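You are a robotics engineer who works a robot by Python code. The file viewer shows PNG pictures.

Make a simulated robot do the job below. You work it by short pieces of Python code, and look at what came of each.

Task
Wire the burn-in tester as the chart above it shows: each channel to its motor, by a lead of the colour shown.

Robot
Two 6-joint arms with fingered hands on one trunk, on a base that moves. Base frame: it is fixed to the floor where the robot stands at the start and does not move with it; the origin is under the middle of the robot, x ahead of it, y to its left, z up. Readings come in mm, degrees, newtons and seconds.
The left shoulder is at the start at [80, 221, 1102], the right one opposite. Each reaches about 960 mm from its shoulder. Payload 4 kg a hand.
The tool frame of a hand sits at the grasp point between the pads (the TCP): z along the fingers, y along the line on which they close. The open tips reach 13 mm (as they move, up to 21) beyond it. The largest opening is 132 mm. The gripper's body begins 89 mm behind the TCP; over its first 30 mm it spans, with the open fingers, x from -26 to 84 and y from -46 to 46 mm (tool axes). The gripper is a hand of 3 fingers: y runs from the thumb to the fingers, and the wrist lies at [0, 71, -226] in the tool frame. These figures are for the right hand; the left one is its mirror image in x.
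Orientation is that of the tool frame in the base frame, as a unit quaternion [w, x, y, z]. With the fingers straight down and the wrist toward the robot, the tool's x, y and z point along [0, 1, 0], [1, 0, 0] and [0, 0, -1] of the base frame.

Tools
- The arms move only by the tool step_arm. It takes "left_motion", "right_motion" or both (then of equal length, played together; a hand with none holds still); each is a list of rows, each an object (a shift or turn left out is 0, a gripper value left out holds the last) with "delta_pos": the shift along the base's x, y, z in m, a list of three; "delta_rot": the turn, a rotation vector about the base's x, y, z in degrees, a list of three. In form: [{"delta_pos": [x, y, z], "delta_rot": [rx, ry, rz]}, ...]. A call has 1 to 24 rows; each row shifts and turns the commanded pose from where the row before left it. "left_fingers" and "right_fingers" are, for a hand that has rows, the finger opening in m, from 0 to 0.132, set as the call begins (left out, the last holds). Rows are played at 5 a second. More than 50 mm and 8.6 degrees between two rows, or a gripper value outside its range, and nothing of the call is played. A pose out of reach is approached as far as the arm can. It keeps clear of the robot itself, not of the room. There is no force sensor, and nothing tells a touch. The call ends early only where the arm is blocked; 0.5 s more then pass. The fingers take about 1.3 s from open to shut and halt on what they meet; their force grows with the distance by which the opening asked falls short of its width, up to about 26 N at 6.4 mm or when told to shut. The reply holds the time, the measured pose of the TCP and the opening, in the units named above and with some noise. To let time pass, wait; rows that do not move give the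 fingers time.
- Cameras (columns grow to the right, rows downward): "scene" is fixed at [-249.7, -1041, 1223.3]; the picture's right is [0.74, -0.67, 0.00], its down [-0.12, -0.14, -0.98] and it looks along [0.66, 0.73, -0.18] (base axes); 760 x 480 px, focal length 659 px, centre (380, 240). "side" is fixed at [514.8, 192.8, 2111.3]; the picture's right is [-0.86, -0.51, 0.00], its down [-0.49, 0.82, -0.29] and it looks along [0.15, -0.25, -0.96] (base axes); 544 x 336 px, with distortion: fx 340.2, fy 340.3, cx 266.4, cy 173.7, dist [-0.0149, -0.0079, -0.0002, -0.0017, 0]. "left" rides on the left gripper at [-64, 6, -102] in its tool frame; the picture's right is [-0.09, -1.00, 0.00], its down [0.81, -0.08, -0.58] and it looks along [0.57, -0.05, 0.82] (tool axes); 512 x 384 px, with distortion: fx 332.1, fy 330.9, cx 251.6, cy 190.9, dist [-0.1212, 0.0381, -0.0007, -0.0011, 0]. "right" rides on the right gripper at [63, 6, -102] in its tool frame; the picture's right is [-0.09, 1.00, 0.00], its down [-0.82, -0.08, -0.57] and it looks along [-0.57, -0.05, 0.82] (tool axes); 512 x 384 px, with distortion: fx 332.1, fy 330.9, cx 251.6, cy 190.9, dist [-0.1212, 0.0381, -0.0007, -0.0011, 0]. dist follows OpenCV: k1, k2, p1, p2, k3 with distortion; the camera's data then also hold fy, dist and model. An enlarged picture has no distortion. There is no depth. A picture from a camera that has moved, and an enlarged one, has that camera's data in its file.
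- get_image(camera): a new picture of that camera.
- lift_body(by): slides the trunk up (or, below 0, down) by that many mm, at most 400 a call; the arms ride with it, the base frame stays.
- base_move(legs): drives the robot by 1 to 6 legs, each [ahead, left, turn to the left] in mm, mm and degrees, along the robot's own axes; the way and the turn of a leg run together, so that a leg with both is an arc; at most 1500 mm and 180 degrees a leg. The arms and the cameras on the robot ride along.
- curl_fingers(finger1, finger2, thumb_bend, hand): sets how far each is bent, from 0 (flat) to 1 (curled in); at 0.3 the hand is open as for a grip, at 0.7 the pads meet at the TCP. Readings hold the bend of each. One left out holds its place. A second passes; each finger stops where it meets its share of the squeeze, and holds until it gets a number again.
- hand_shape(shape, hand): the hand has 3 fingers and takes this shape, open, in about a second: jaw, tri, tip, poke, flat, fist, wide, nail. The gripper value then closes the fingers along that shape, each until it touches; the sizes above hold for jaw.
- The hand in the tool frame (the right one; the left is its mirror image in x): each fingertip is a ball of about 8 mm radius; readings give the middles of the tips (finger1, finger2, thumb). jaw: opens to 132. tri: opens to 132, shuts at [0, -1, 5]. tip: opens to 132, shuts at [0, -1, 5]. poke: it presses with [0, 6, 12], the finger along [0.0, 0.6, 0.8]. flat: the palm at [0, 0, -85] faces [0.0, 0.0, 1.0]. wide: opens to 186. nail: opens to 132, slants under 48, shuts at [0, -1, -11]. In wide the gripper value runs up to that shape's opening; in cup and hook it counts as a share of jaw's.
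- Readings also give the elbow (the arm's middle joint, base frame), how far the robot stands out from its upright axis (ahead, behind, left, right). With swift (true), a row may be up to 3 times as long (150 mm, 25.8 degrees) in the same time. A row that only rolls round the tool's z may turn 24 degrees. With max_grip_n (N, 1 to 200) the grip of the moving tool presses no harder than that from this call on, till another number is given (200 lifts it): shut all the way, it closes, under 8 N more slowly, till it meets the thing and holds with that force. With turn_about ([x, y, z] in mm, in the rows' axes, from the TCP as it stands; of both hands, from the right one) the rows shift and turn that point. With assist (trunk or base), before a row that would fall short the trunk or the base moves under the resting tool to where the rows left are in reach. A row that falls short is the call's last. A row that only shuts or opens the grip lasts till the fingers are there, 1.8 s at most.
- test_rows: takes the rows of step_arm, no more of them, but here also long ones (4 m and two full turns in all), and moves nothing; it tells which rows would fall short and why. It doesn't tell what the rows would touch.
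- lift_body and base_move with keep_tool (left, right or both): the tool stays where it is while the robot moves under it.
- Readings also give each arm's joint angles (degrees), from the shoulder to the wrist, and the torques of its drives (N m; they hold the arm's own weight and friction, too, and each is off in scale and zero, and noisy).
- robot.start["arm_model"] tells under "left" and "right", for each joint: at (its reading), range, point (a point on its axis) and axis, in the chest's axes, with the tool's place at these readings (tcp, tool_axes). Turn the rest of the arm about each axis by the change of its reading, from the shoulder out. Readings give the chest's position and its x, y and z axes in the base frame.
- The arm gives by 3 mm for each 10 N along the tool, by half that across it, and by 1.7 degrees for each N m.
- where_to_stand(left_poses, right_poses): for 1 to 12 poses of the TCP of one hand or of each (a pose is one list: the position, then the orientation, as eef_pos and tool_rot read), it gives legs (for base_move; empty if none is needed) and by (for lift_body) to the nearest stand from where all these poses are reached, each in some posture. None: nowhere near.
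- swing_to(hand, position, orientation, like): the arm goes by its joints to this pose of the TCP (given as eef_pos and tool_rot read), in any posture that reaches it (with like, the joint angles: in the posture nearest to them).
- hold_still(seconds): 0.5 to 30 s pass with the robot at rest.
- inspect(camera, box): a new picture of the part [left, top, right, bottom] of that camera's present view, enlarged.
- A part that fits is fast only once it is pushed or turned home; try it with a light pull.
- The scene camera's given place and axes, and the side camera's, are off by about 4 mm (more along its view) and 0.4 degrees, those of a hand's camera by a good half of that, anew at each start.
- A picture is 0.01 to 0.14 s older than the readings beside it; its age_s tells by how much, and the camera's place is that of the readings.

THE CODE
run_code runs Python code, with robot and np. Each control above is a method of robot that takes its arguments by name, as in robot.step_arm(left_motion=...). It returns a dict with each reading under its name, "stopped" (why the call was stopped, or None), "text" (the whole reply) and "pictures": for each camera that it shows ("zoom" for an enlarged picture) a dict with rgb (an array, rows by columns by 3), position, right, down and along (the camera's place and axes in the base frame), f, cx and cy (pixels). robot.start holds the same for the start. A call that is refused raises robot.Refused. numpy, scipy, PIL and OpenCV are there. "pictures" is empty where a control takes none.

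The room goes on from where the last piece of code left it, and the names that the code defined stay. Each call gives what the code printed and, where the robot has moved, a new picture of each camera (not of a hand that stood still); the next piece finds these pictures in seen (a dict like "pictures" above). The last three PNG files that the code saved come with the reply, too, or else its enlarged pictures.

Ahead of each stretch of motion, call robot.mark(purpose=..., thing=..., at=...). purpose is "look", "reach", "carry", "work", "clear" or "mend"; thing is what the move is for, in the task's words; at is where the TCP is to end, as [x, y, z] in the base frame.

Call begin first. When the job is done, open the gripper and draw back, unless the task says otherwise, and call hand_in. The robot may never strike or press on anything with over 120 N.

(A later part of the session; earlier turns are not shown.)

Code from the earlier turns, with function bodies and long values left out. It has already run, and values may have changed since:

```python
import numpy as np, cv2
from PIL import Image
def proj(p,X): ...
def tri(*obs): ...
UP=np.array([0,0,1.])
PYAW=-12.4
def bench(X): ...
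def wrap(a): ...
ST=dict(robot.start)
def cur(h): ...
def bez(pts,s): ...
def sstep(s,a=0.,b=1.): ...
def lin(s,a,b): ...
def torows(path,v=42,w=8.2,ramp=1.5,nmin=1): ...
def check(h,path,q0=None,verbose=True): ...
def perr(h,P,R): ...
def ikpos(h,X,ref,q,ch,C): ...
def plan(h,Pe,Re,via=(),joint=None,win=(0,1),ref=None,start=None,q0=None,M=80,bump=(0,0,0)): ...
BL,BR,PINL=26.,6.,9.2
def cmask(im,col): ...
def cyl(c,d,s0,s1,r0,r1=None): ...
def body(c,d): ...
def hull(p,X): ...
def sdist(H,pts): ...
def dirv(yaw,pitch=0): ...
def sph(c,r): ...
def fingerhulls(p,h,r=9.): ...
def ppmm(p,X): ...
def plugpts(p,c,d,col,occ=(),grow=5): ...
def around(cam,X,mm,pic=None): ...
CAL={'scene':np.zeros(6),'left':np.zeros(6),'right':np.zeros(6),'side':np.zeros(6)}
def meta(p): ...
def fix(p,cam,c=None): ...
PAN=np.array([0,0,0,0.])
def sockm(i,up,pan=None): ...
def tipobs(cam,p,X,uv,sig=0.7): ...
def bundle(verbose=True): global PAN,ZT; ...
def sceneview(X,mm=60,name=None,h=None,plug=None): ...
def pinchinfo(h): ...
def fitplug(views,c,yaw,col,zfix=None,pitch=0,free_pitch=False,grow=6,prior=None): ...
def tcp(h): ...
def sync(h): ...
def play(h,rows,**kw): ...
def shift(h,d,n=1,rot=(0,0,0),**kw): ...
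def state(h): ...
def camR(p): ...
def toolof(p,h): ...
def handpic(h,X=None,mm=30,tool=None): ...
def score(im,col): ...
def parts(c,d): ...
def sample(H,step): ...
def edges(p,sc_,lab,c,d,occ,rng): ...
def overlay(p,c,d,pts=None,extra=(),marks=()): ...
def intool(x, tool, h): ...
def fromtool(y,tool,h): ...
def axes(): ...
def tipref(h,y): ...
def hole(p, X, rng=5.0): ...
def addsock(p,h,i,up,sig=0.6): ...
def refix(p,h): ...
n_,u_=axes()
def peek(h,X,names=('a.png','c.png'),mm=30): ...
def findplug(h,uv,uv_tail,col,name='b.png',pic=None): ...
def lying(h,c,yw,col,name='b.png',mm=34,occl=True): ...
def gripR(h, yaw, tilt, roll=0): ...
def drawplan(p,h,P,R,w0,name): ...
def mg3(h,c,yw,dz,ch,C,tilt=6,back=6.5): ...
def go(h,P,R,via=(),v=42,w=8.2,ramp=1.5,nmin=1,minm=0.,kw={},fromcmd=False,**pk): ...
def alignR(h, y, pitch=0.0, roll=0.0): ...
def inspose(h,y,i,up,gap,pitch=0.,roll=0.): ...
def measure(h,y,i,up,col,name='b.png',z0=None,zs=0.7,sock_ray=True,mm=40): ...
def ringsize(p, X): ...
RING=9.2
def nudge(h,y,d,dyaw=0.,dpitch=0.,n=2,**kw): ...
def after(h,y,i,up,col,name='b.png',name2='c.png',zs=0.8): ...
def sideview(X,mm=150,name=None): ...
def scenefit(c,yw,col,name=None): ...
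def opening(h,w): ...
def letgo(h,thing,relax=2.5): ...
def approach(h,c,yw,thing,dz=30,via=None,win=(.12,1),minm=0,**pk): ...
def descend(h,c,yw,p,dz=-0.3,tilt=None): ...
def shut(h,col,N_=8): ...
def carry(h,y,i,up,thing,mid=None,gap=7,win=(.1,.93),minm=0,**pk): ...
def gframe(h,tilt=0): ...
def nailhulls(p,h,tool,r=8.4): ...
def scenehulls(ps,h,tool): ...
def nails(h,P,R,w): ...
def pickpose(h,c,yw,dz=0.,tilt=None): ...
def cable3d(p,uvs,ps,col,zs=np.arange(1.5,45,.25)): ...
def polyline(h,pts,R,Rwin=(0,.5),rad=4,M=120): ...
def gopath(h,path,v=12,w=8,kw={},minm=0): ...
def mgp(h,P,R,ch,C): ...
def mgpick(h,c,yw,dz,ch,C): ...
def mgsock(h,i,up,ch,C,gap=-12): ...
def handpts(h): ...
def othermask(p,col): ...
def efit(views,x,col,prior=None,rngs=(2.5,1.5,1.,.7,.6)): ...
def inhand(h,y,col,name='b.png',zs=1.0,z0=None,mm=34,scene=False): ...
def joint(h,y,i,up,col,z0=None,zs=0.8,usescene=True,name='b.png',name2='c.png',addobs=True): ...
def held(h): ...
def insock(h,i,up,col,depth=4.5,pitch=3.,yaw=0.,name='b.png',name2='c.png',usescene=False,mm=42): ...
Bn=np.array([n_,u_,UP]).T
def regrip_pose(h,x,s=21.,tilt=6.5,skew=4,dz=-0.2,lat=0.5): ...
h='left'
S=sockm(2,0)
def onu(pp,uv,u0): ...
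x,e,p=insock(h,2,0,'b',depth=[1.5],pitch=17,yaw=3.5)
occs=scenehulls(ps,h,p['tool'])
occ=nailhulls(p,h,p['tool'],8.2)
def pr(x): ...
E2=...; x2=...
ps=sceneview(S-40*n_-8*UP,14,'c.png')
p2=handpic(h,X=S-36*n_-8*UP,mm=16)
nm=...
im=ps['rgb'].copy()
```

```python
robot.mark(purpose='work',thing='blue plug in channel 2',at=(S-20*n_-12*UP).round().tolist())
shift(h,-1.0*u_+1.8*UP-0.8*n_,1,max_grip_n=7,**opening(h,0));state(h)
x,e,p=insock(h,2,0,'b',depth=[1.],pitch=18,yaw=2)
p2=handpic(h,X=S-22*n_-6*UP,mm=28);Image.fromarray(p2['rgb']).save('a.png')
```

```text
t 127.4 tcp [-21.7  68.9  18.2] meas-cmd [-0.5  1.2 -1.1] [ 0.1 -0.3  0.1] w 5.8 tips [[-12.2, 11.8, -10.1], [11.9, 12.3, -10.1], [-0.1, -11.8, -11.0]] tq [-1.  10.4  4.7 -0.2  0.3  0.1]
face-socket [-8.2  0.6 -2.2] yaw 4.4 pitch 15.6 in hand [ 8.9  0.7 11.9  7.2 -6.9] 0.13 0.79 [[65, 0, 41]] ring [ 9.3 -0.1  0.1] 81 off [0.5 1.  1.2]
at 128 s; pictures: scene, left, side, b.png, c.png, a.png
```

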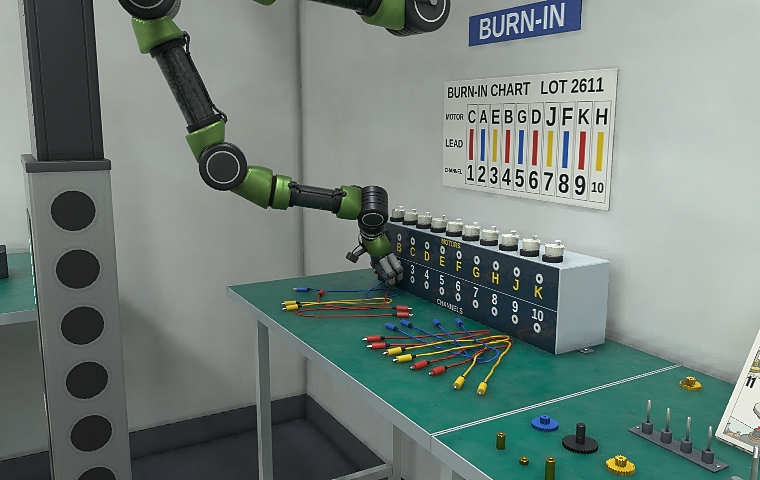

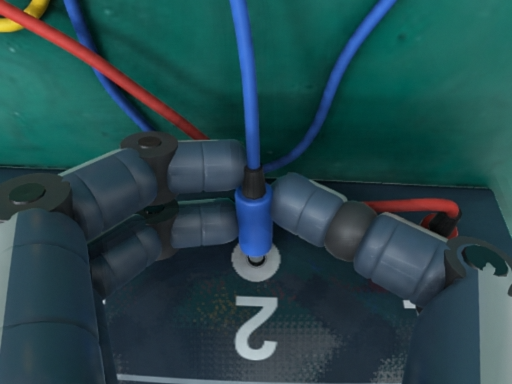

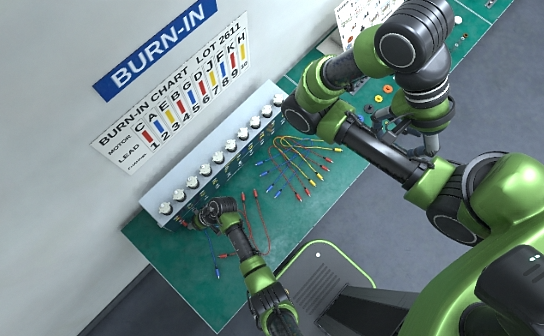

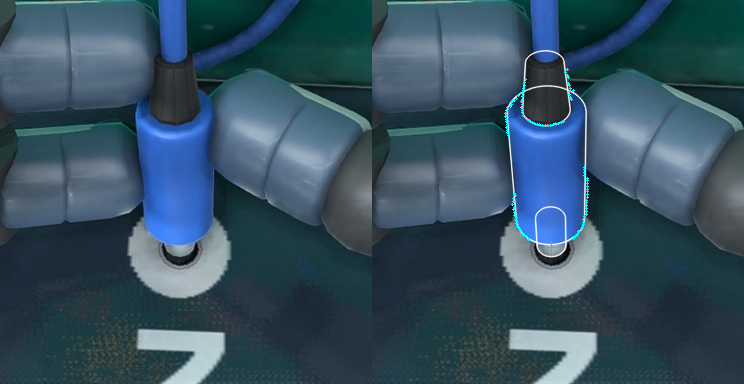

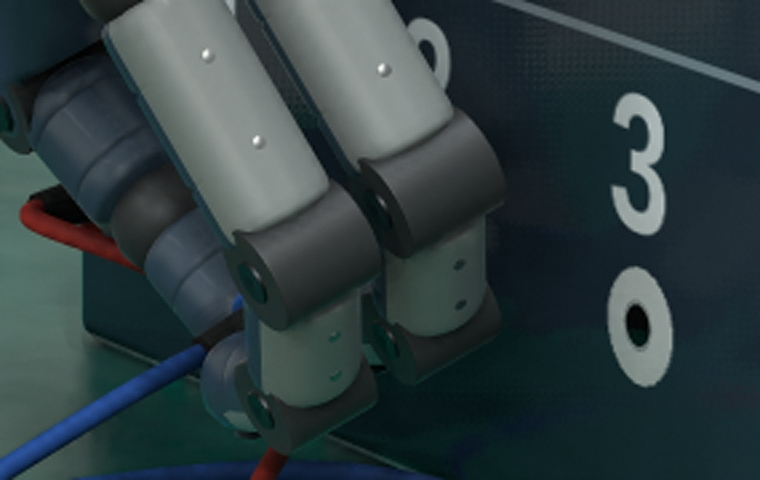

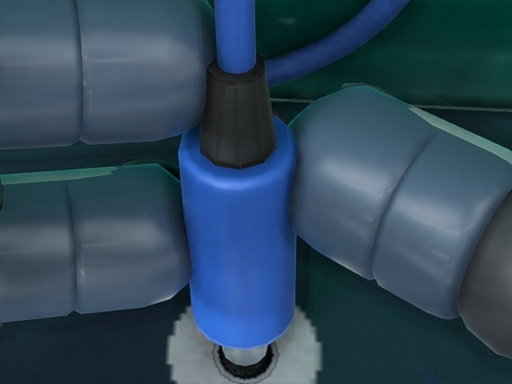

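```python
ps=sceneview(S-16*n_,40)
ps2=sceneview(S-40*n_-8*UP,14,'c.png')
X,r=tri((p2,235,70),(ps,199,347));print(((X-S)@Bn).round(1),r,gframe(h)[0].T@p2['tool'][1].T@(X-p2['tool'][0]))
print(np.linalg.norm(X-S),np.degrees(np.arcsin((S-X)[2]/np.linalg.norm(X-S))))
print((p2['tool'][0]-S)@Bn,(p['tool'][0]-S)@Bn)
print([((p2['tool'][0]+p2['tool'][1]@np.array(t)-S)@Bn).round(1).tolist() for t in ST['left_fingertips']])
print(CAL)
```

```text
[-43.7   4.1  -9.9] [0.6, 0.6] [-14.8  -2.3  16. ]
44.99228871251106 12.672512380357874
[-23.7   2.9 -19. ] [-24.3   2.1 -20.1]
[[-39.5, 13.9, -14.4], [-17.3, 15.6, -5.1], [-27.5, -9.1, -8.8]]
{'scene': array([ 1. , -2.1, -4.6,  0. ,  0.2, -0. ]), 'left': array([-1.1, -2.2,  3.1,  0.1,  0. ,  0. ]), 'right': array([ 0.6,  0.9,  2. , -0.1,  0. , -0.1]), 'side': array([ 4.8, -4.2, -1.5,  0. ,  0. ,  0. ])}
at 128 s; pictures: c.png
```

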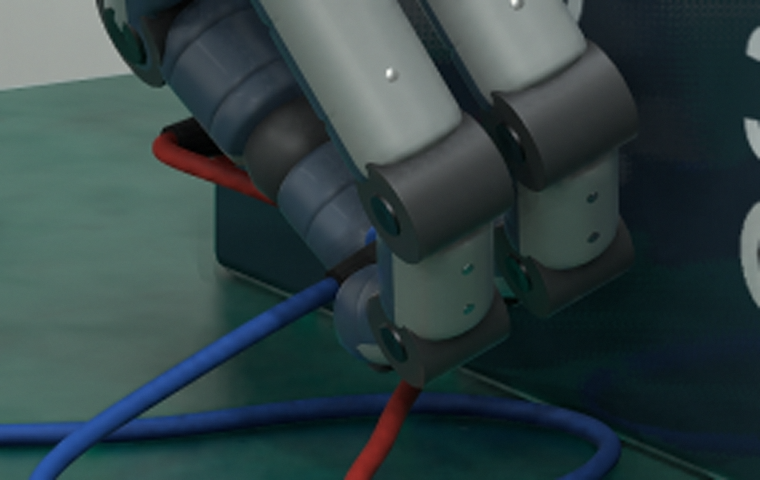

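```python
d=dirv(PYAW+PAN[3]+4,13.5);xp=np.r_[S+Bn@np.array([0.4,0,-0.4])-d*(BL/2+PINL),PYAW+PAN[3]+4,13.5]
y=intool(xp,p['tool'],h);print(y)
nudge(h,y,[0.3,0,0.2],dyaw=-3.5,dpitch=-13.5,n=3,max_grip_n=11);state(h)
x,e,p=insock(h,2,0,'b',depth=[0.5,2],pitch=0,yaw=0.5)
p2=handpic(h,X=S-22*n_,mm=30);Image.fromarray(p2['rgb']).save('a.png')
```

```text
[ 8.5  0.7 12.1  6.9 -9. ]
t 128.9 tcp [-25.9  66.1  26.2] meas-cmd [-1.   0.1  0.3] [ 0.1 -0.2 -0.1] w 5.8 tips [[-13.1, 10.5, -11.2], [11.5, 12.6, -11.0], [-0.7, -10.2, -12.8]] tq [-1.  13.2  5.1 -0.2  0.3  0.2]
face-socket [-7.4  0.2  0.3] yaw 2.6 pitch -2.1 in hand [  8.8  -0.2  12.8   9.2 -11. ] 0.06 0.86 [[54, 0, 34]] ring [ 9.4  0.2 -0.1] 77 off [-0.6  1.2 -0.9]
at 129 s; pictures: scene, left, side, b.png, c.png, a.png
```

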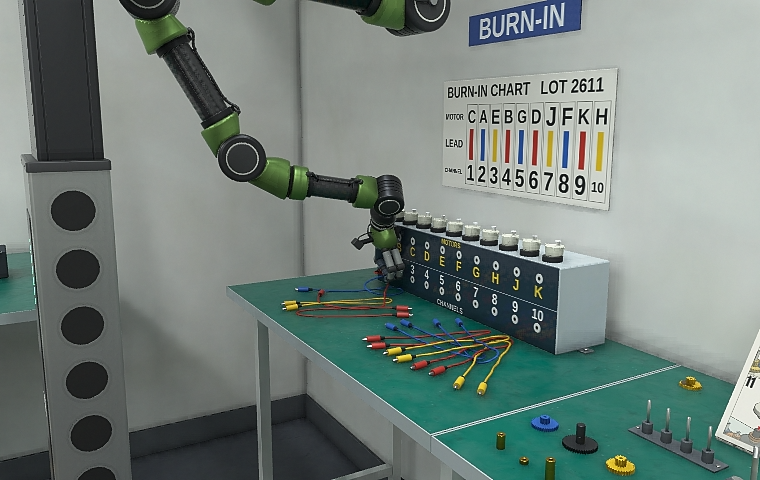

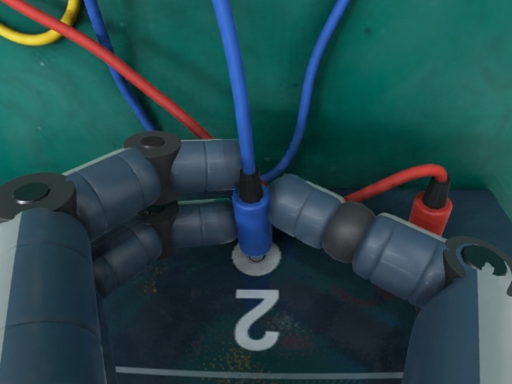

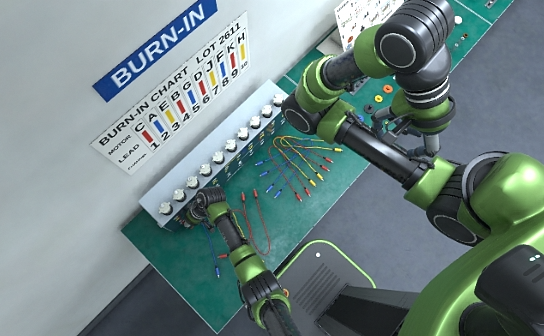

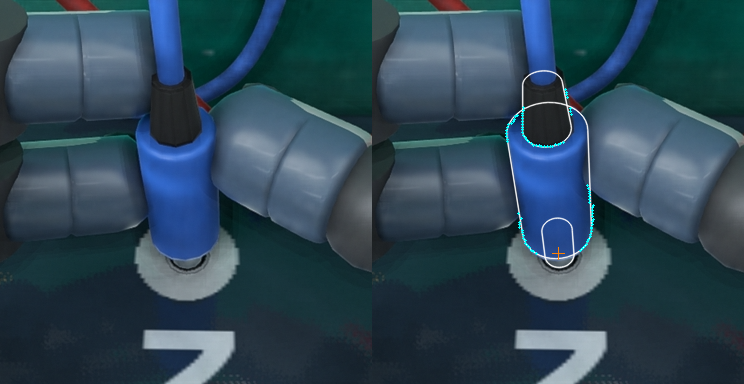

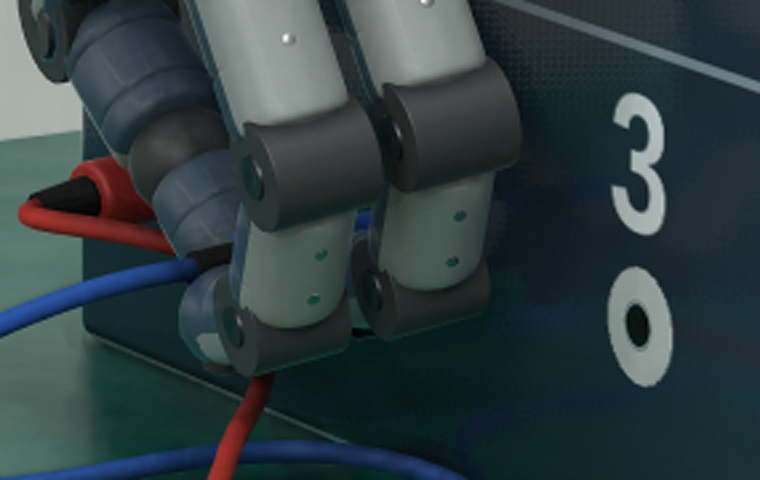

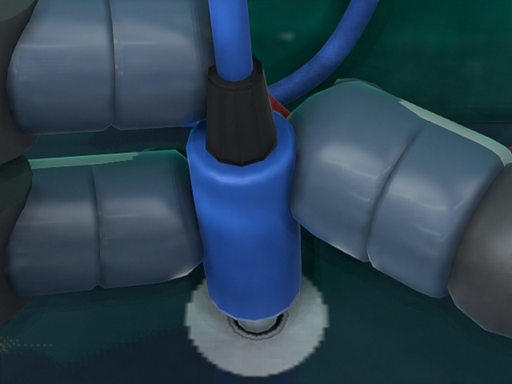

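```python
ps=sceneview(S-16*n_,40)
X,r=tri((p,172+70,78),(ps,192,264));print(((X-S)@Bn).round(1),r)
print(np.linalg.norm(X-S),np.degrees(np.arcsin((S-X)[2]/np.linalg.norm(X-S))))
```

```text
[-43.9   1.5   2.3] [0.1, 0.1]
44.00170719613745 -2.949195694491603
at 129 s; pictures: 391_zoom.png
```

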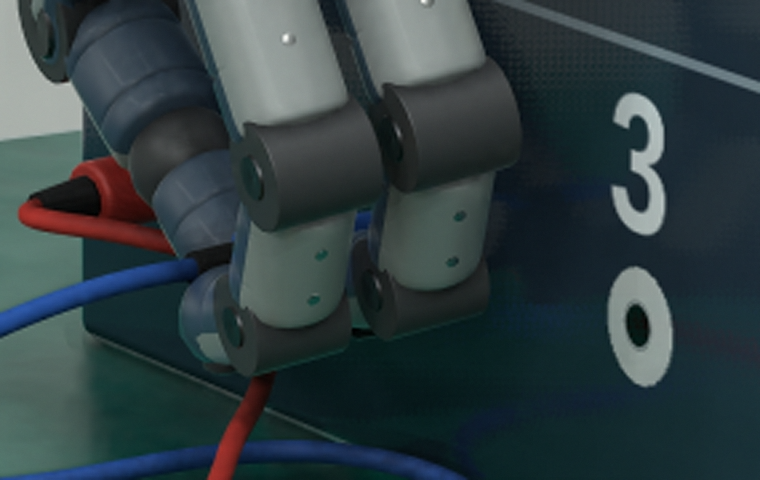

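```python
shift(h,13*n_-0.9*u_-0.8*UP,3,max_grip_n=15);state(h)
x,e,p=insock(h,2,0,'b',depth=[5,7,9],pitch=0,yaw=0.5)
p2=handpic(h,X=S-16*n_,mm=30);Image.fromarray(p2['rgb']).save('a.png')
```

```text
t 130.2 tcp [-16.6  66.3  23.9] meas-cmd [-4.7  1.2 -1.2] [ 0.3 -0.3 -0.2] w 5.2 tips [[-13.1, 10.5, -11.2], [11.5, 12.6, -11.0], [-0.7, -10.2, -12.8]] tq [-0.4 17.1  6.4 -0.6  1.9  0.9]
face-socket [ 0.1 -0.   0. ] yaw 0.9 pitch -0.6 in hand [ 7.9 -0.7 13.7  7.5 -9.5] 0.08 0.88 [[52, 0, 38]] ring [ 9.4  0.  -0. ] 67 off [ 0.2 -0.3  0.2]
at 130 s; pictures: scene, left, side, b.png, c.png, a.png
```

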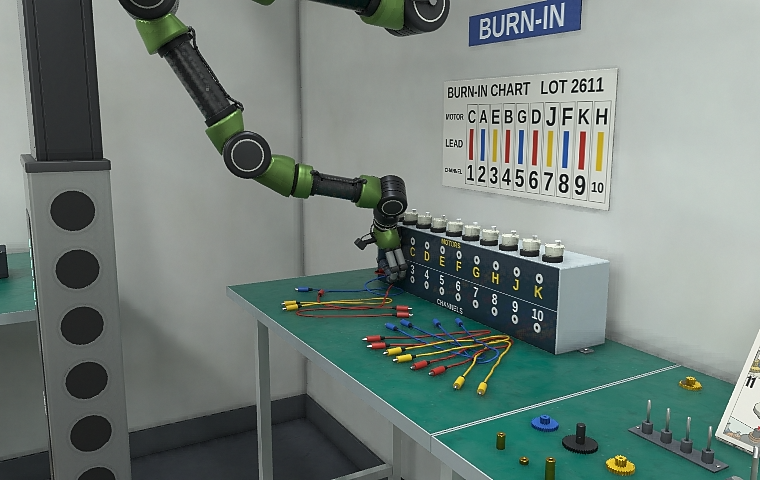

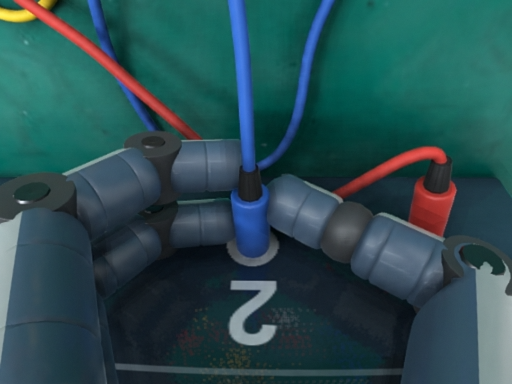

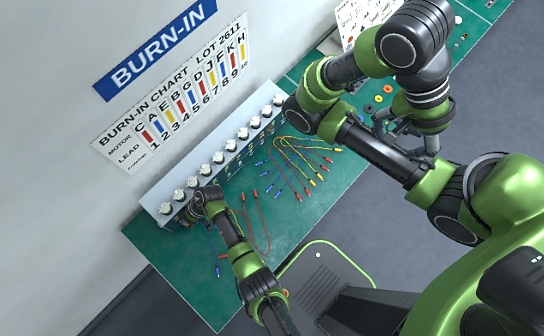

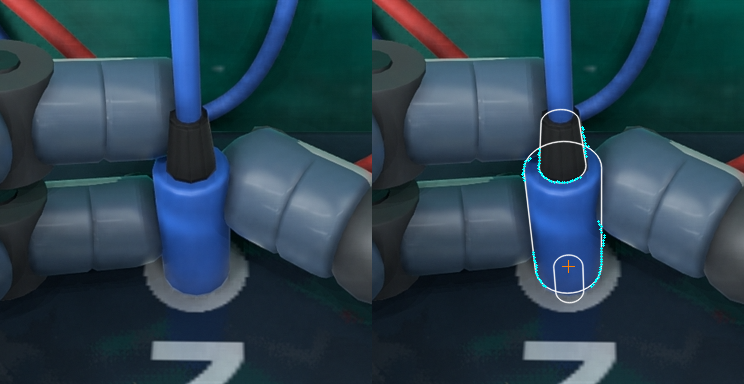

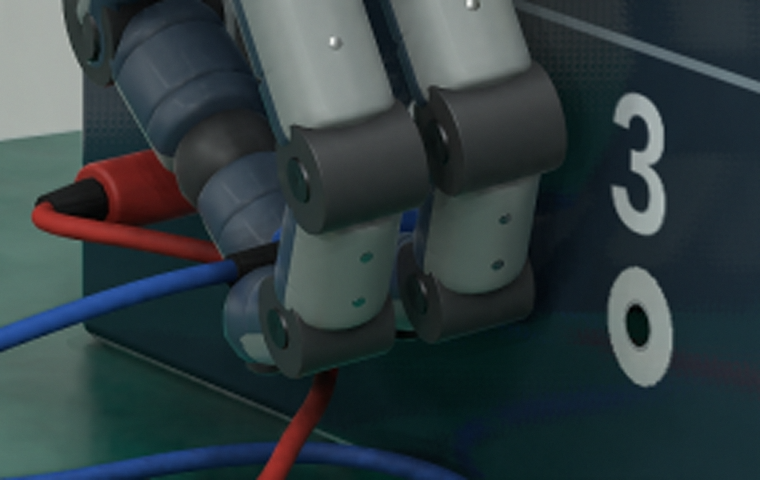

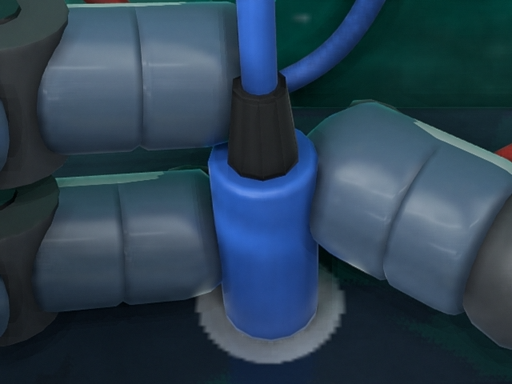

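```python
shift(h,-7.2*n_+0.5*UP,2);state(h)
x,e,p=insock(h,2,0,'b',depth=[7,9],pitch=0,yaw=0.5)
```

```text
t 131.1 tcp [-17.   66.2  24.7] meas-cmd [ 2.1  1.  -0.9] [ 0.1 -0.3 -0.1] w 5.1 tips [[-13.1, 10.5, -11.2], [11.5, 12.6, -11.0], [-0.7, -10.2, -12.8]] tq [-2.2 11.3  4.5  0.1 -0.3 -0.2]
face-socket [ 0.2  0.1 -0. ] yaw 1.6 pitch -3.1 in hand [  8.3  -0.5  13.5   8.2 -12.1] 0.11 0.93 [[52, 0, 37]] ring [ 9.3 -0.1  0.2] 65 off [0.3 1.5 0.5]
at 131 s; pictures: scene, side, b.png, c.png
```

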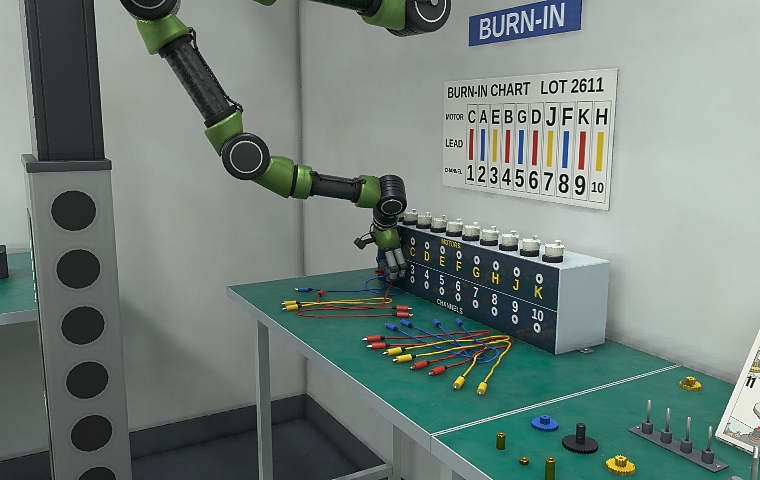

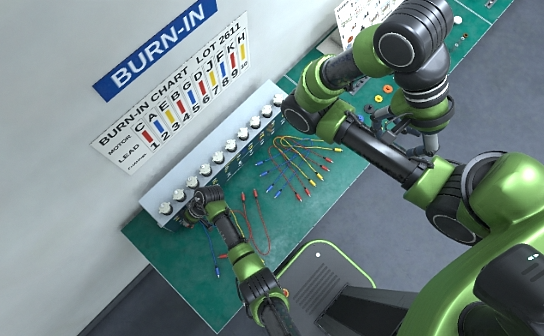

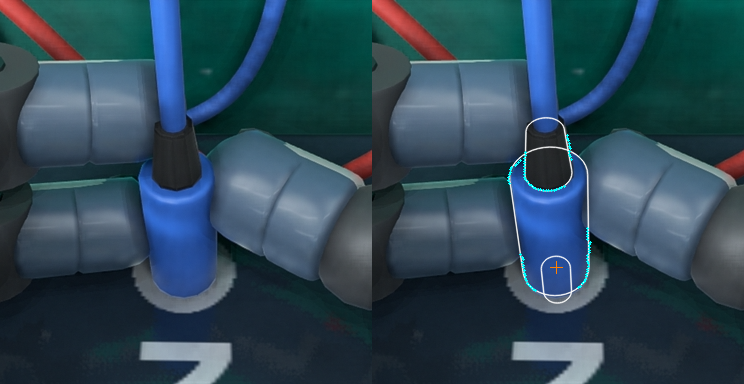

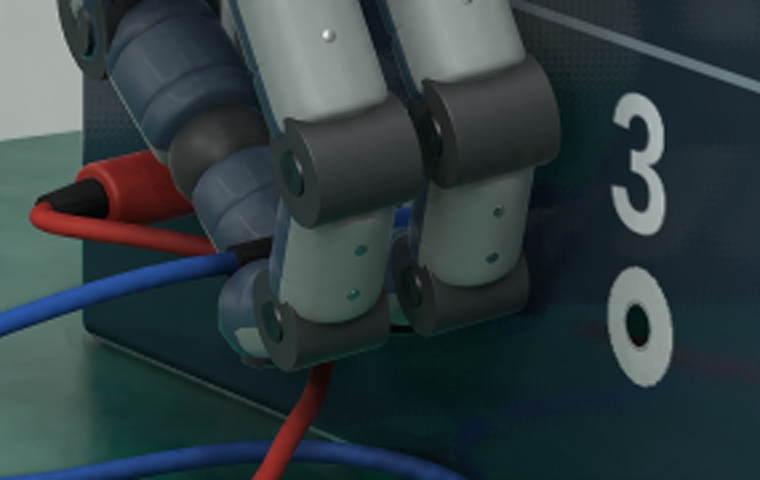

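```python
robot.mark(purpose='clear',thing='blue plug in channel 2',at=(cur(h)[0]+UP*38-6*n_).round().tolist())
play(h,[{'delta_pos':list(1.5*n_/1000)},{'delta_pos':list((UP*8-1*u_)/1000)},{'delta_pos':list((UP*16-2*n_-2*u_)/1000)},{'delta_pos':list((UP*14-5*n_-2*u_)/1000)}],**opening(h,24));state(h)
S1=sockm(1,0)
p1=handpic(h,X=S1-16*n_,mm=45);Image.fromarray(p1['rgb']).save('a.png')
sceneview((S1+S)/2-20*n_,60,'c.png')
```

```text
t 132.4 tcp [-26.   60.   63.8] meas-cmd [-1.4 -0.2  0.2] [ 0.1 -0.3 -0.1] w 24.2 tips [[-12.9, 20.2, -10.6], [12.0, 20.0, -11.0], [-0.4, -21.2, -12.5]] tq [-0.6 11.5  5.4 -0.2  0.1 -0. ]
at 133 s; pictures: scene, left, side, a.png, c.png
```

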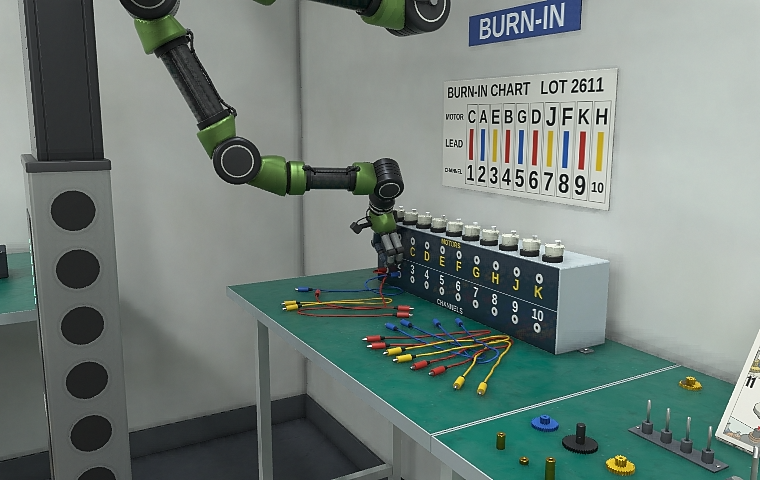

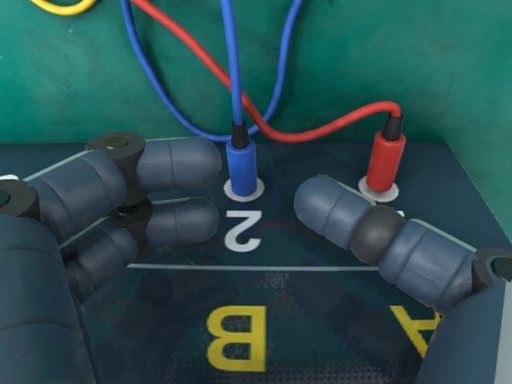

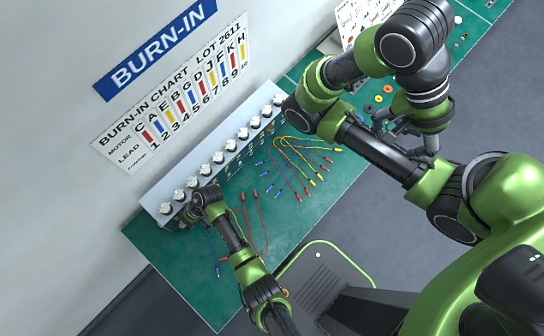

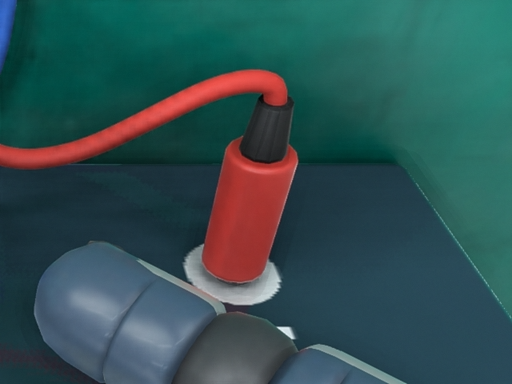

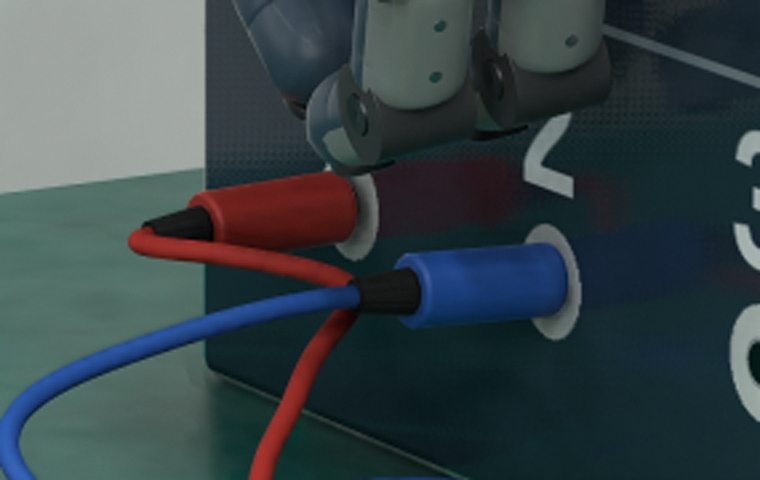

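```python
def seated(i,up,col,hs=(),depths=(7,9),name='c.png',usescene=True):
    n_,u_=axes();S=sockm(i,up);Bn=np.array([n_,u_,UP]).T;views=[]
    for hh in list(hs)+(['scene'] if usescene else []):
        if hh=='scene':
            p=sceneview(S-16*n_,30);occ=[]
            for h2 in hs: occ+=scenehulls(p,h2,cur(h2))
        else: p=handpic(hh,X=S-16*n_,mm=34)
        o=p['position'].copy();v=(S-o)/np.linalg.norm(S-o);X=S+0.45*n_
        for it in range(2):
            try:
                w,nr=ringsize(p,X)
                if nr>25 and abs(w[0]-RING)<0.6 and np.hypot(w[1],w[2])<2.5: X=X+w[1]*u_+w[2]*UP
            except Exception as ex: pass
        off=X-S-0.45*n_;off-=v*(off@v);p['position']=o-off
        if hh!='scene': p['tool']=(p['tool'][0]-off,p['tool'][1]);occ=nailhulls(p,hh,p['tool'],8.2)
        views.append((p,occ+[hull(p,cyl(S,n_,-2,12,3.6))]))
    def pr(x):
        d=dirv(x[3],x[4]);X=x[:3]+d*((S-x[:3])@n_)/(d@n_)-S;return [X@u_/0.4,X[2]/0.3]
    res=[]
    for dp in depths:
        x=np.r_[S-n_*(BL/2+PINL-dp),PYAW+PAN[3],0]
        try: x,E,q=efit(views,x,col,prior=pr,rngs=(2,1.3,.9,.6));res.append((sum(map(sum,q['n']))*q['inl'],x,E,q))
        except ValueError: pass
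    _,x,E,q=max(res,key=lambda t:t[0]);e=(x[:3]+dirv(x[3],x[4])*BL/2-S)@Bn
    print(i,up,col,'face-socket',e,'yaw %.1f pitch %.1f'%(wrap(x[3]-PYAW-PAN[3]),x[4]),q['med'],q['inl'],q['n'])
    if name:
        ims=[overlay(p,x[:3],dirv(x[3],x[4]),E_) for (p,_),E_ in zip(views,E)]
        ims=[im[(im.shape[0]-384)//2:(im.shape[0]+384)//2,(im.shape[1]-400)//2:(im.shape[1]+400)//2] for im in ims]
        Image.fromarray(np.hstack(ims)).save(name)
    return x,e
x1,e1=seated(1,0,'r',[h],name='b.png');x2,e2=seated(2,0,'b',[h])
```

```text
1 0 r face-socket [-4.5 -2.2  0.1] yaw 1.1 pitch 3.1 0.08 0.86 [[127, 2, 59], [6, 0, 26]]
2 0 b face-socket [-1.7 -0.6 -0.7] yaw -4.6 pitch -1.0 0.1 0.73 [[58, 0, 53], [106, 0, 45]]
at 133 s; pictures: b.png, c.png
```

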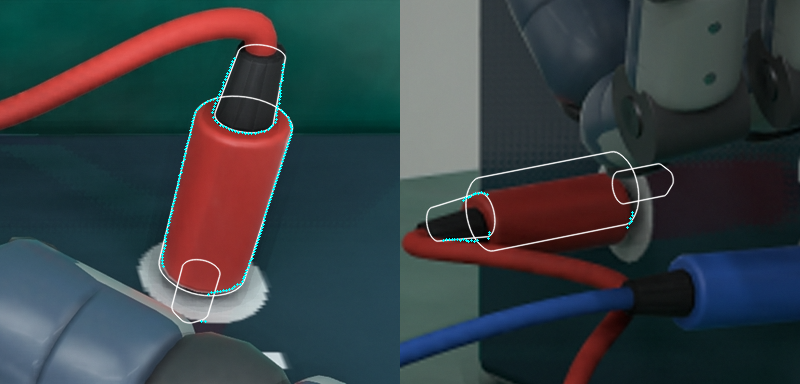

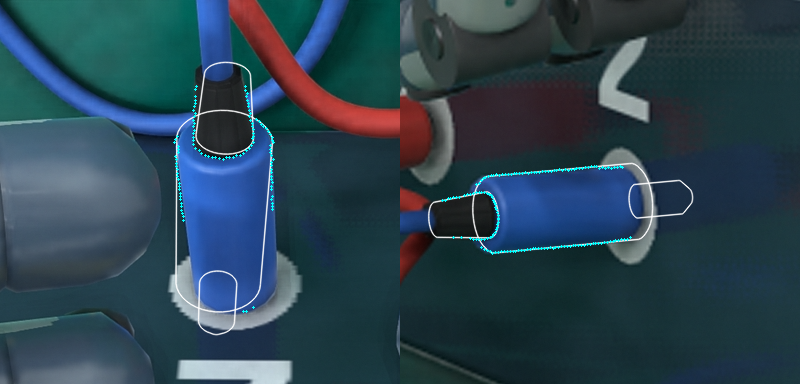

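```python
S1=S1-(sockm(1,0)-S1)
print(sockm(2,0)-S,bench(sockm(1,0)))
import types
used=set()
for k,v in list(globals().items()):
    if isinstance(v,types.FunctionType) and v.__globals__ is globals():
        def nm(c):
            s=set(c.co_names)
            for cc in c.co_consts:
                if isinstance(cc,types.CodeType): s|=nm(cc)
            return s
        used|={a for a in nm(v.__code__) if a in globals() and not isinstance(globals()[a],(types.FunctionType,types.ModuleType,type))}
print(sorted(used))
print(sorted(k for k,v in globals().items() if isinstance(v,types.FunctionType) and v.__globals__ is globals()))
x1,e1=seated(1,0,'r',[h],name='b.png');x2,e2=seated(2,0,'b',[h])
```

```text
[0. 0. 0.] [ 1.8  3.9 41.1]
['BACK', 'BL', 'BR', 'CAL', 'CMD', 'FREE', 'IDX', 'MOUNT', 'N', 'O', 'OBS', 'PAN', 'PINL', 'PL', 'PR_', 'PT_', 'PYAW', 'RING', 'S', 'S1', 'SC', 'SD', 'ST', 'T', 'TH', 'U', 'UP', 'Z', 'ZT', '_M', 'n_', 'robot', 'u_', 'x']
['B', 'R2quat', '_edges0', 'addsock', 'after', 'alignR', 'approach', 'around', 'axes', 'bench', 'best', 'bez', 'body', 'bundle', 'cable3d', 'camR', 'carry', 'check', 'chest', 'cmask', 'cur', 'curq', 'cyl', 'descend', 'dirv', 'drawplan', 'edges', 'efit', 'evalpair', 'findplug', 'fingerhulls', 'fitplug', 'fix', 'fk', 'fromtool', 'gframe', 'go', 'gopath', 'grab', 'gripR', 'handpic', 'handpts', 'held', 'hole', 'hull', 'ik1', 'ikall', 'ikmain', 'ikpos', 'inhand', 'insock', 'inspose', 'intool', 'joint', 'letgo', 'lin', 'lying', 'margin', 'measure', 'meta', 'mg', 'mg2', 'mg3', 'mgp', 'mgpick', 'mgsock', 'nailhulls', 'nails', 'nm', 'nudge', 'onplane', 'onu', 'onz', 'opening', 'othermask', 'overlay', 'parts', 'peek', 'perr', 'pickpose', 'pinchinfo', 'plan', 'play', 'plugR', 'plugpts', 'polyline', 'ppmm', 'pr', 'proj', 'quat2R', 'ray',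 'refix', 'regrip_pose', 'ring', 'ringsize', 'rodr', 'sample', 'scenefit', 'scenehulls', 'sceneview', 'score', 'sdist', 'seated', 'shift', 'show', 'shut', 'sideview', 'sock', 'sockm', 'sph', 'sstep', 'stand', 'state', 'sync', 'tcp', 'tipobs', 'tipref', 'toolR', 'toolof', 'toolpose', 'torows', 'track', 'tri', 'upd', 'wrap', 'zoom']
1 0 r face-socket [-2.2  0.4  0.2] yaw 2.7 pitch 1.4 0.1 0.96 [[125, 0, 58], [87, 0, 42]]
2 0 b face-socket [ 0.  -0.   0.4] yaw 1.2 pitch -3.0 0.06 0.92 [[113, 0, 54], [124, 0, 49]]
at 133 s; pictures: b.png, c.png
```

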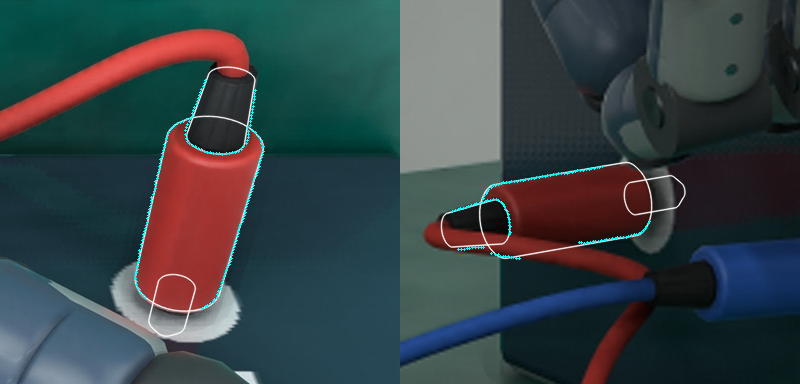

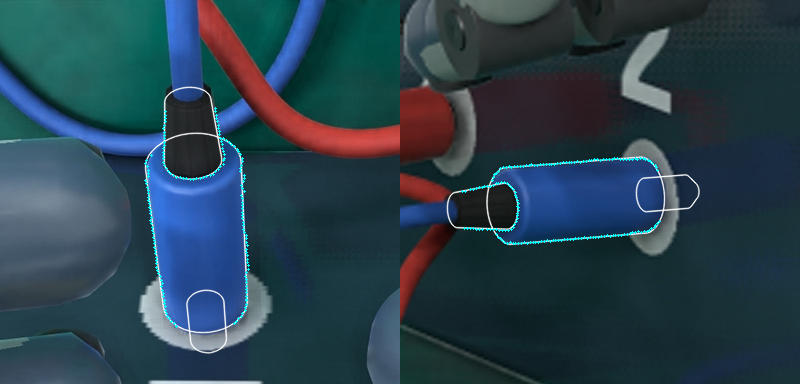

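```python
P,R=regrip_pose(h,x1,s=21.5,tilt=8,skew=3,dz=0.3,lat=1)
robot.mark(purpose='mend',thing='red plug in channel 1',at=P.round().tolist())
ref=gframe(h)[1];X1=P+R@ref
go(h,P,R,via=[X1+UP*40+8*u_,X1+UP*42,X1+UP*20],v=20,kw=opening(h,19))
x,e,p=insock(h,1,0,'r',depth=[7],pitch=1,yaw=2)
```

```text
margins [ 94.1  85.6  56.1 122.8  29.   92.7] |J6|min 81.0 elbow z 1137.0 hand low 63 panel 3 q end [ -9.1  22.3  58.1 -41.2 -80.6 -73.8]
t 134.3 tcp [-19.4   7.4  27. ] meas-cmd [0.8 1.7 0.8] [ 0.  -0.1 -0.1] w 20.2 tips [[-12.5, 17.8, -11.5], [11.6, 17.3, -11.0], [-0.4, -19.2, -11.7]] tq [-1.8 11.9  4.3 -0.2  0.2  0.1]
face-socket [-3.7  0.6  0. ] yaw 2.5 pitch 3.8 in hand [ 5.6  1.5 10.1  5.7 -4.1] 0.07 1.0 [[117, 0, 56]] ring [9.3 0.  0. ] 74 off [ 0.1 -0.6  0.2]
at 135 s; pictures: scene, left, side, b.png, c.png
```

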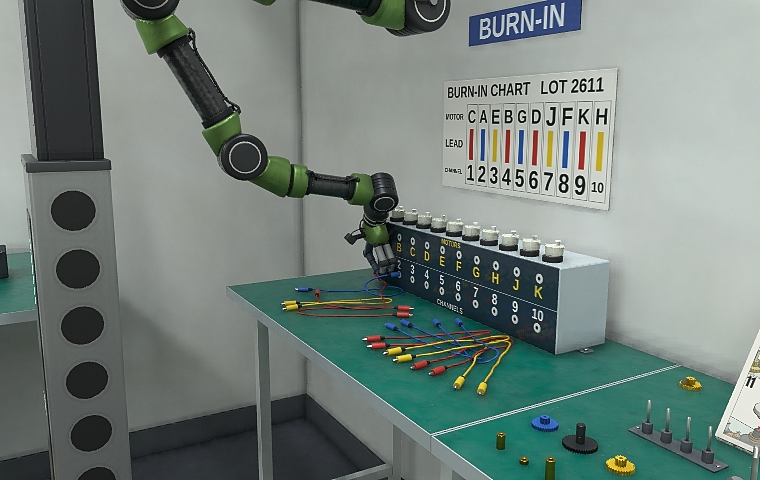

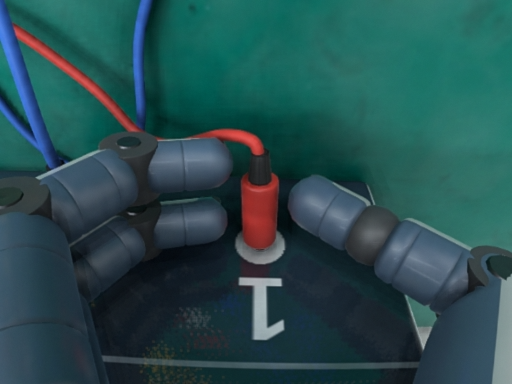

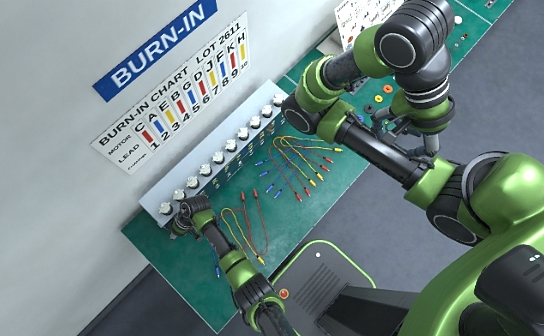

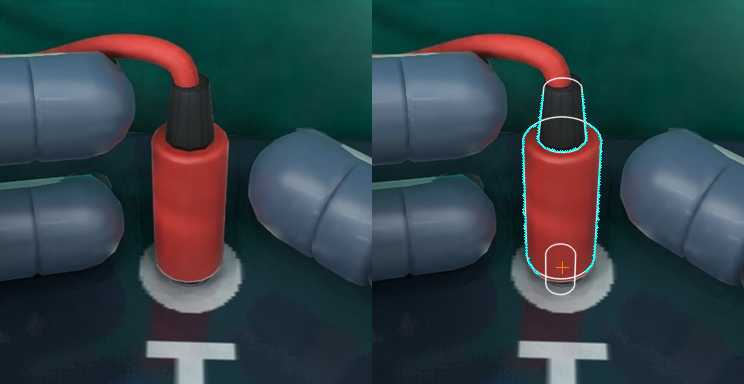

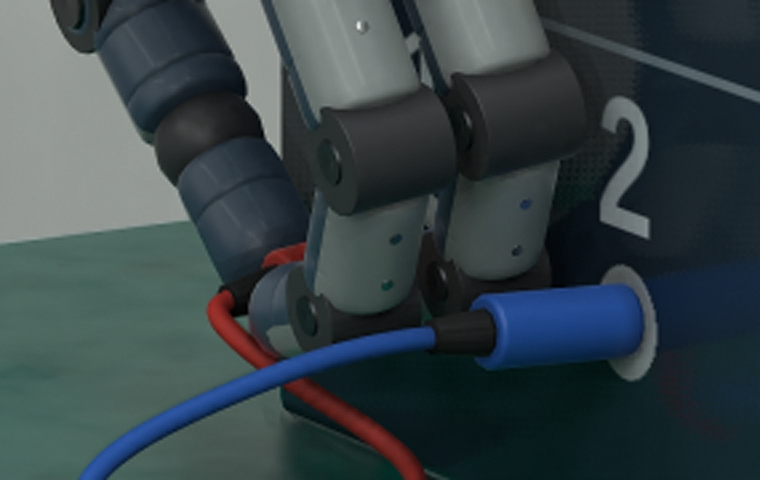

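```python
shift(h,-1.2*u_-1.6*n_-1.2*UP,1,max_grip_n=15,**opening(h,0));state(h)
robot.mark(purpose='work',thing='red plug in channel 1',at=(cur(h)[0]+3*n_).round().tolist())
shift(h,8*n_+2.2*UP-0.6*u_,2);state(h)
x,e,p=insock(h,1,0,'r',depth=[7,9],pitch=0,yaw=1)
```

```text
t 135.3 tcp [-19.7   4.7  24.9] meas-cmd [ 2.   0.2 -0.1] [ 0.  -0.1 -0.1] w 7.7 tips [[-12.2, 10.9, -10.0], [11.8, 10.9, -9.9], [0.6, -15.2, -11.7]] tq [-0.5 10.8  4.6 -0.4 -0.1 -0.1]
t 136.3 tcp [-18.2   4.   24.1] meas-cmd [-4.4  0.  -3.1] [ 0.2  0.3 -0.1] w 6.8 tips [[-12.4, 6.4, -10.0], [11.6, 9.9, -11.1], [0.5, -13.7, -13.4]] tq [ 1.1 18.5  6.9 -1.1  2.1  1.1]
face-socket [-4.  -0.4  0.1] yaw -3.6 pitch -1.7 in hand [ 5.2  1.5 14.  -0.5 -9.1] 0.07 0.91 [[38, 0, 19]] ring [ 9.3 -0.   0. ] 69 off [0.1 0.9 0. ]
at 136 s; pictures: scene, left, side, b.png, c.png
```

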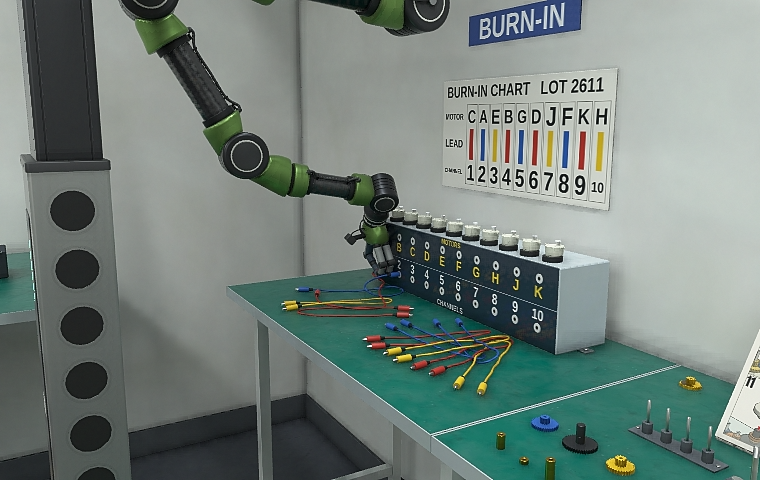

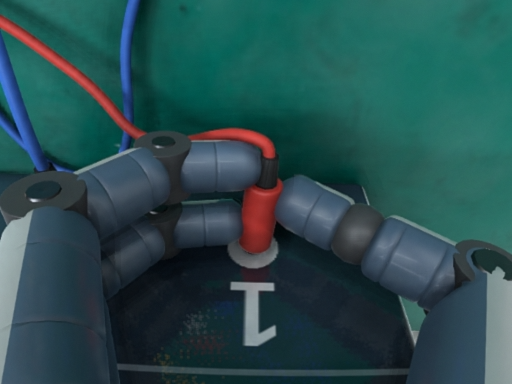

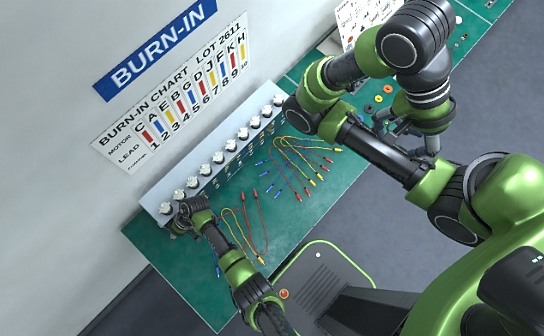

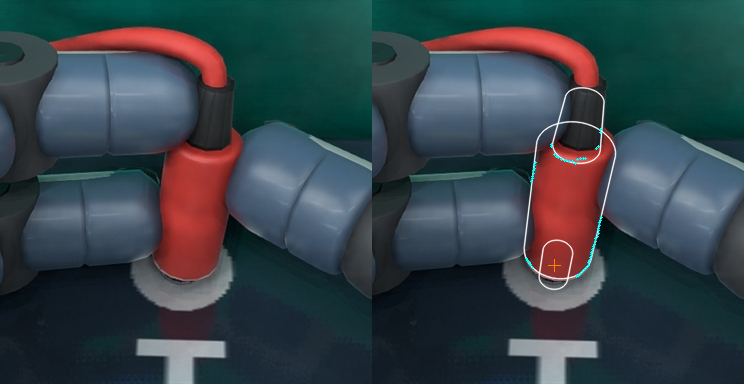

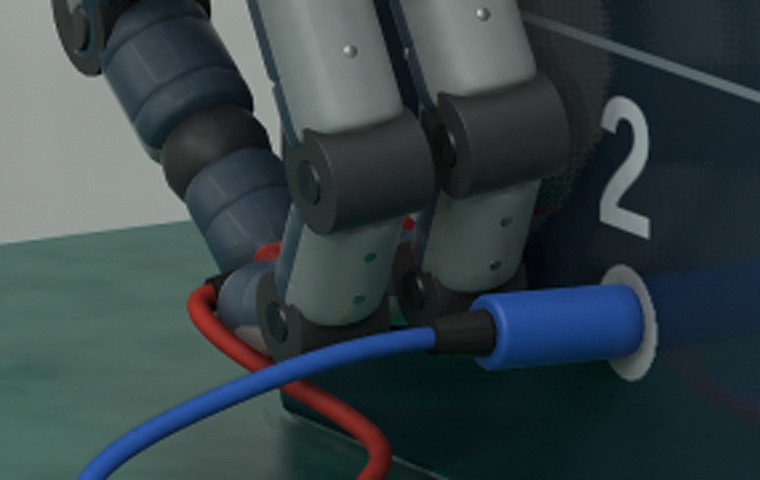

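```python
Sx=sockm(1,0);ps=sceneview(Sx-16*n_,40)
X,r=tri((p,217+70,84),(ps,211,290));print(((X-Sx)@Bn).round(1),r)
print(proj(ps,Sx-35*n_),proj(ps,Sx-38*n_),proj(p,Sx-38*n_))
print([((p['tool'][0]+p['tool'][1]@np.array(t)-Sx)@Bn).round(1).tolist() for t in ST['left_fingertips']])
```

```text
[-38.2  -3.5  -3.7] [0.0, 0.0]
[239.3 269.4] [223.1 271.5] [263.4  99.9]
[[-34.3, 5.7, -5.7], [-10.9, 10.5, -1.6], [-20.9, -13.7, -0.7]]
at 136 s; pictures: 432_zoom.png
```

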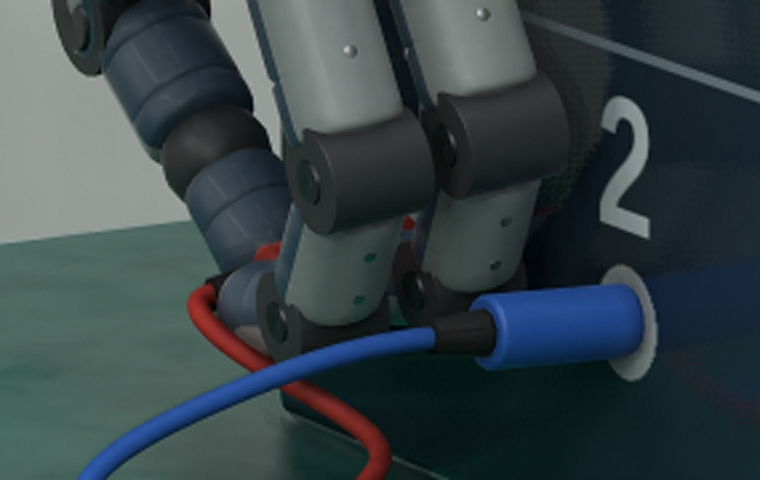

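```python
shift(h,3.2*u_+3.6*UP+1.5*n_,2);state(h)
x,e,p=insock(h,1,0,'r',depth=[7,9],pitch=0,yaw=0)
```

```text
t 137.0 tcp [-16.6   5.6  26.3] meas-cmd [-4.3 -1.6 -4.5] [0.2 0.4 0. ] w 6.7 tips [[-12.4, 6.4, -10.0], [11.6, 9.9, -11.1], [0.5, -13.7, -13.4]] tq [-2.  19.4  7.8 -0.6  2.2  0.9]
face-socket [-0.6  0.1  0.1] yaw -3.1 pitch 1.6 in hand [ 6.9  2.3 10.2 -0.1 -5.8] 0.05 0.89 [[46, 0, 36]] ring [ 9.2  0.1 -0.1] 64 off [ 0.6 -0.4  0.8]
at 137 s; pictures: scene, side, b.png, c.png
```

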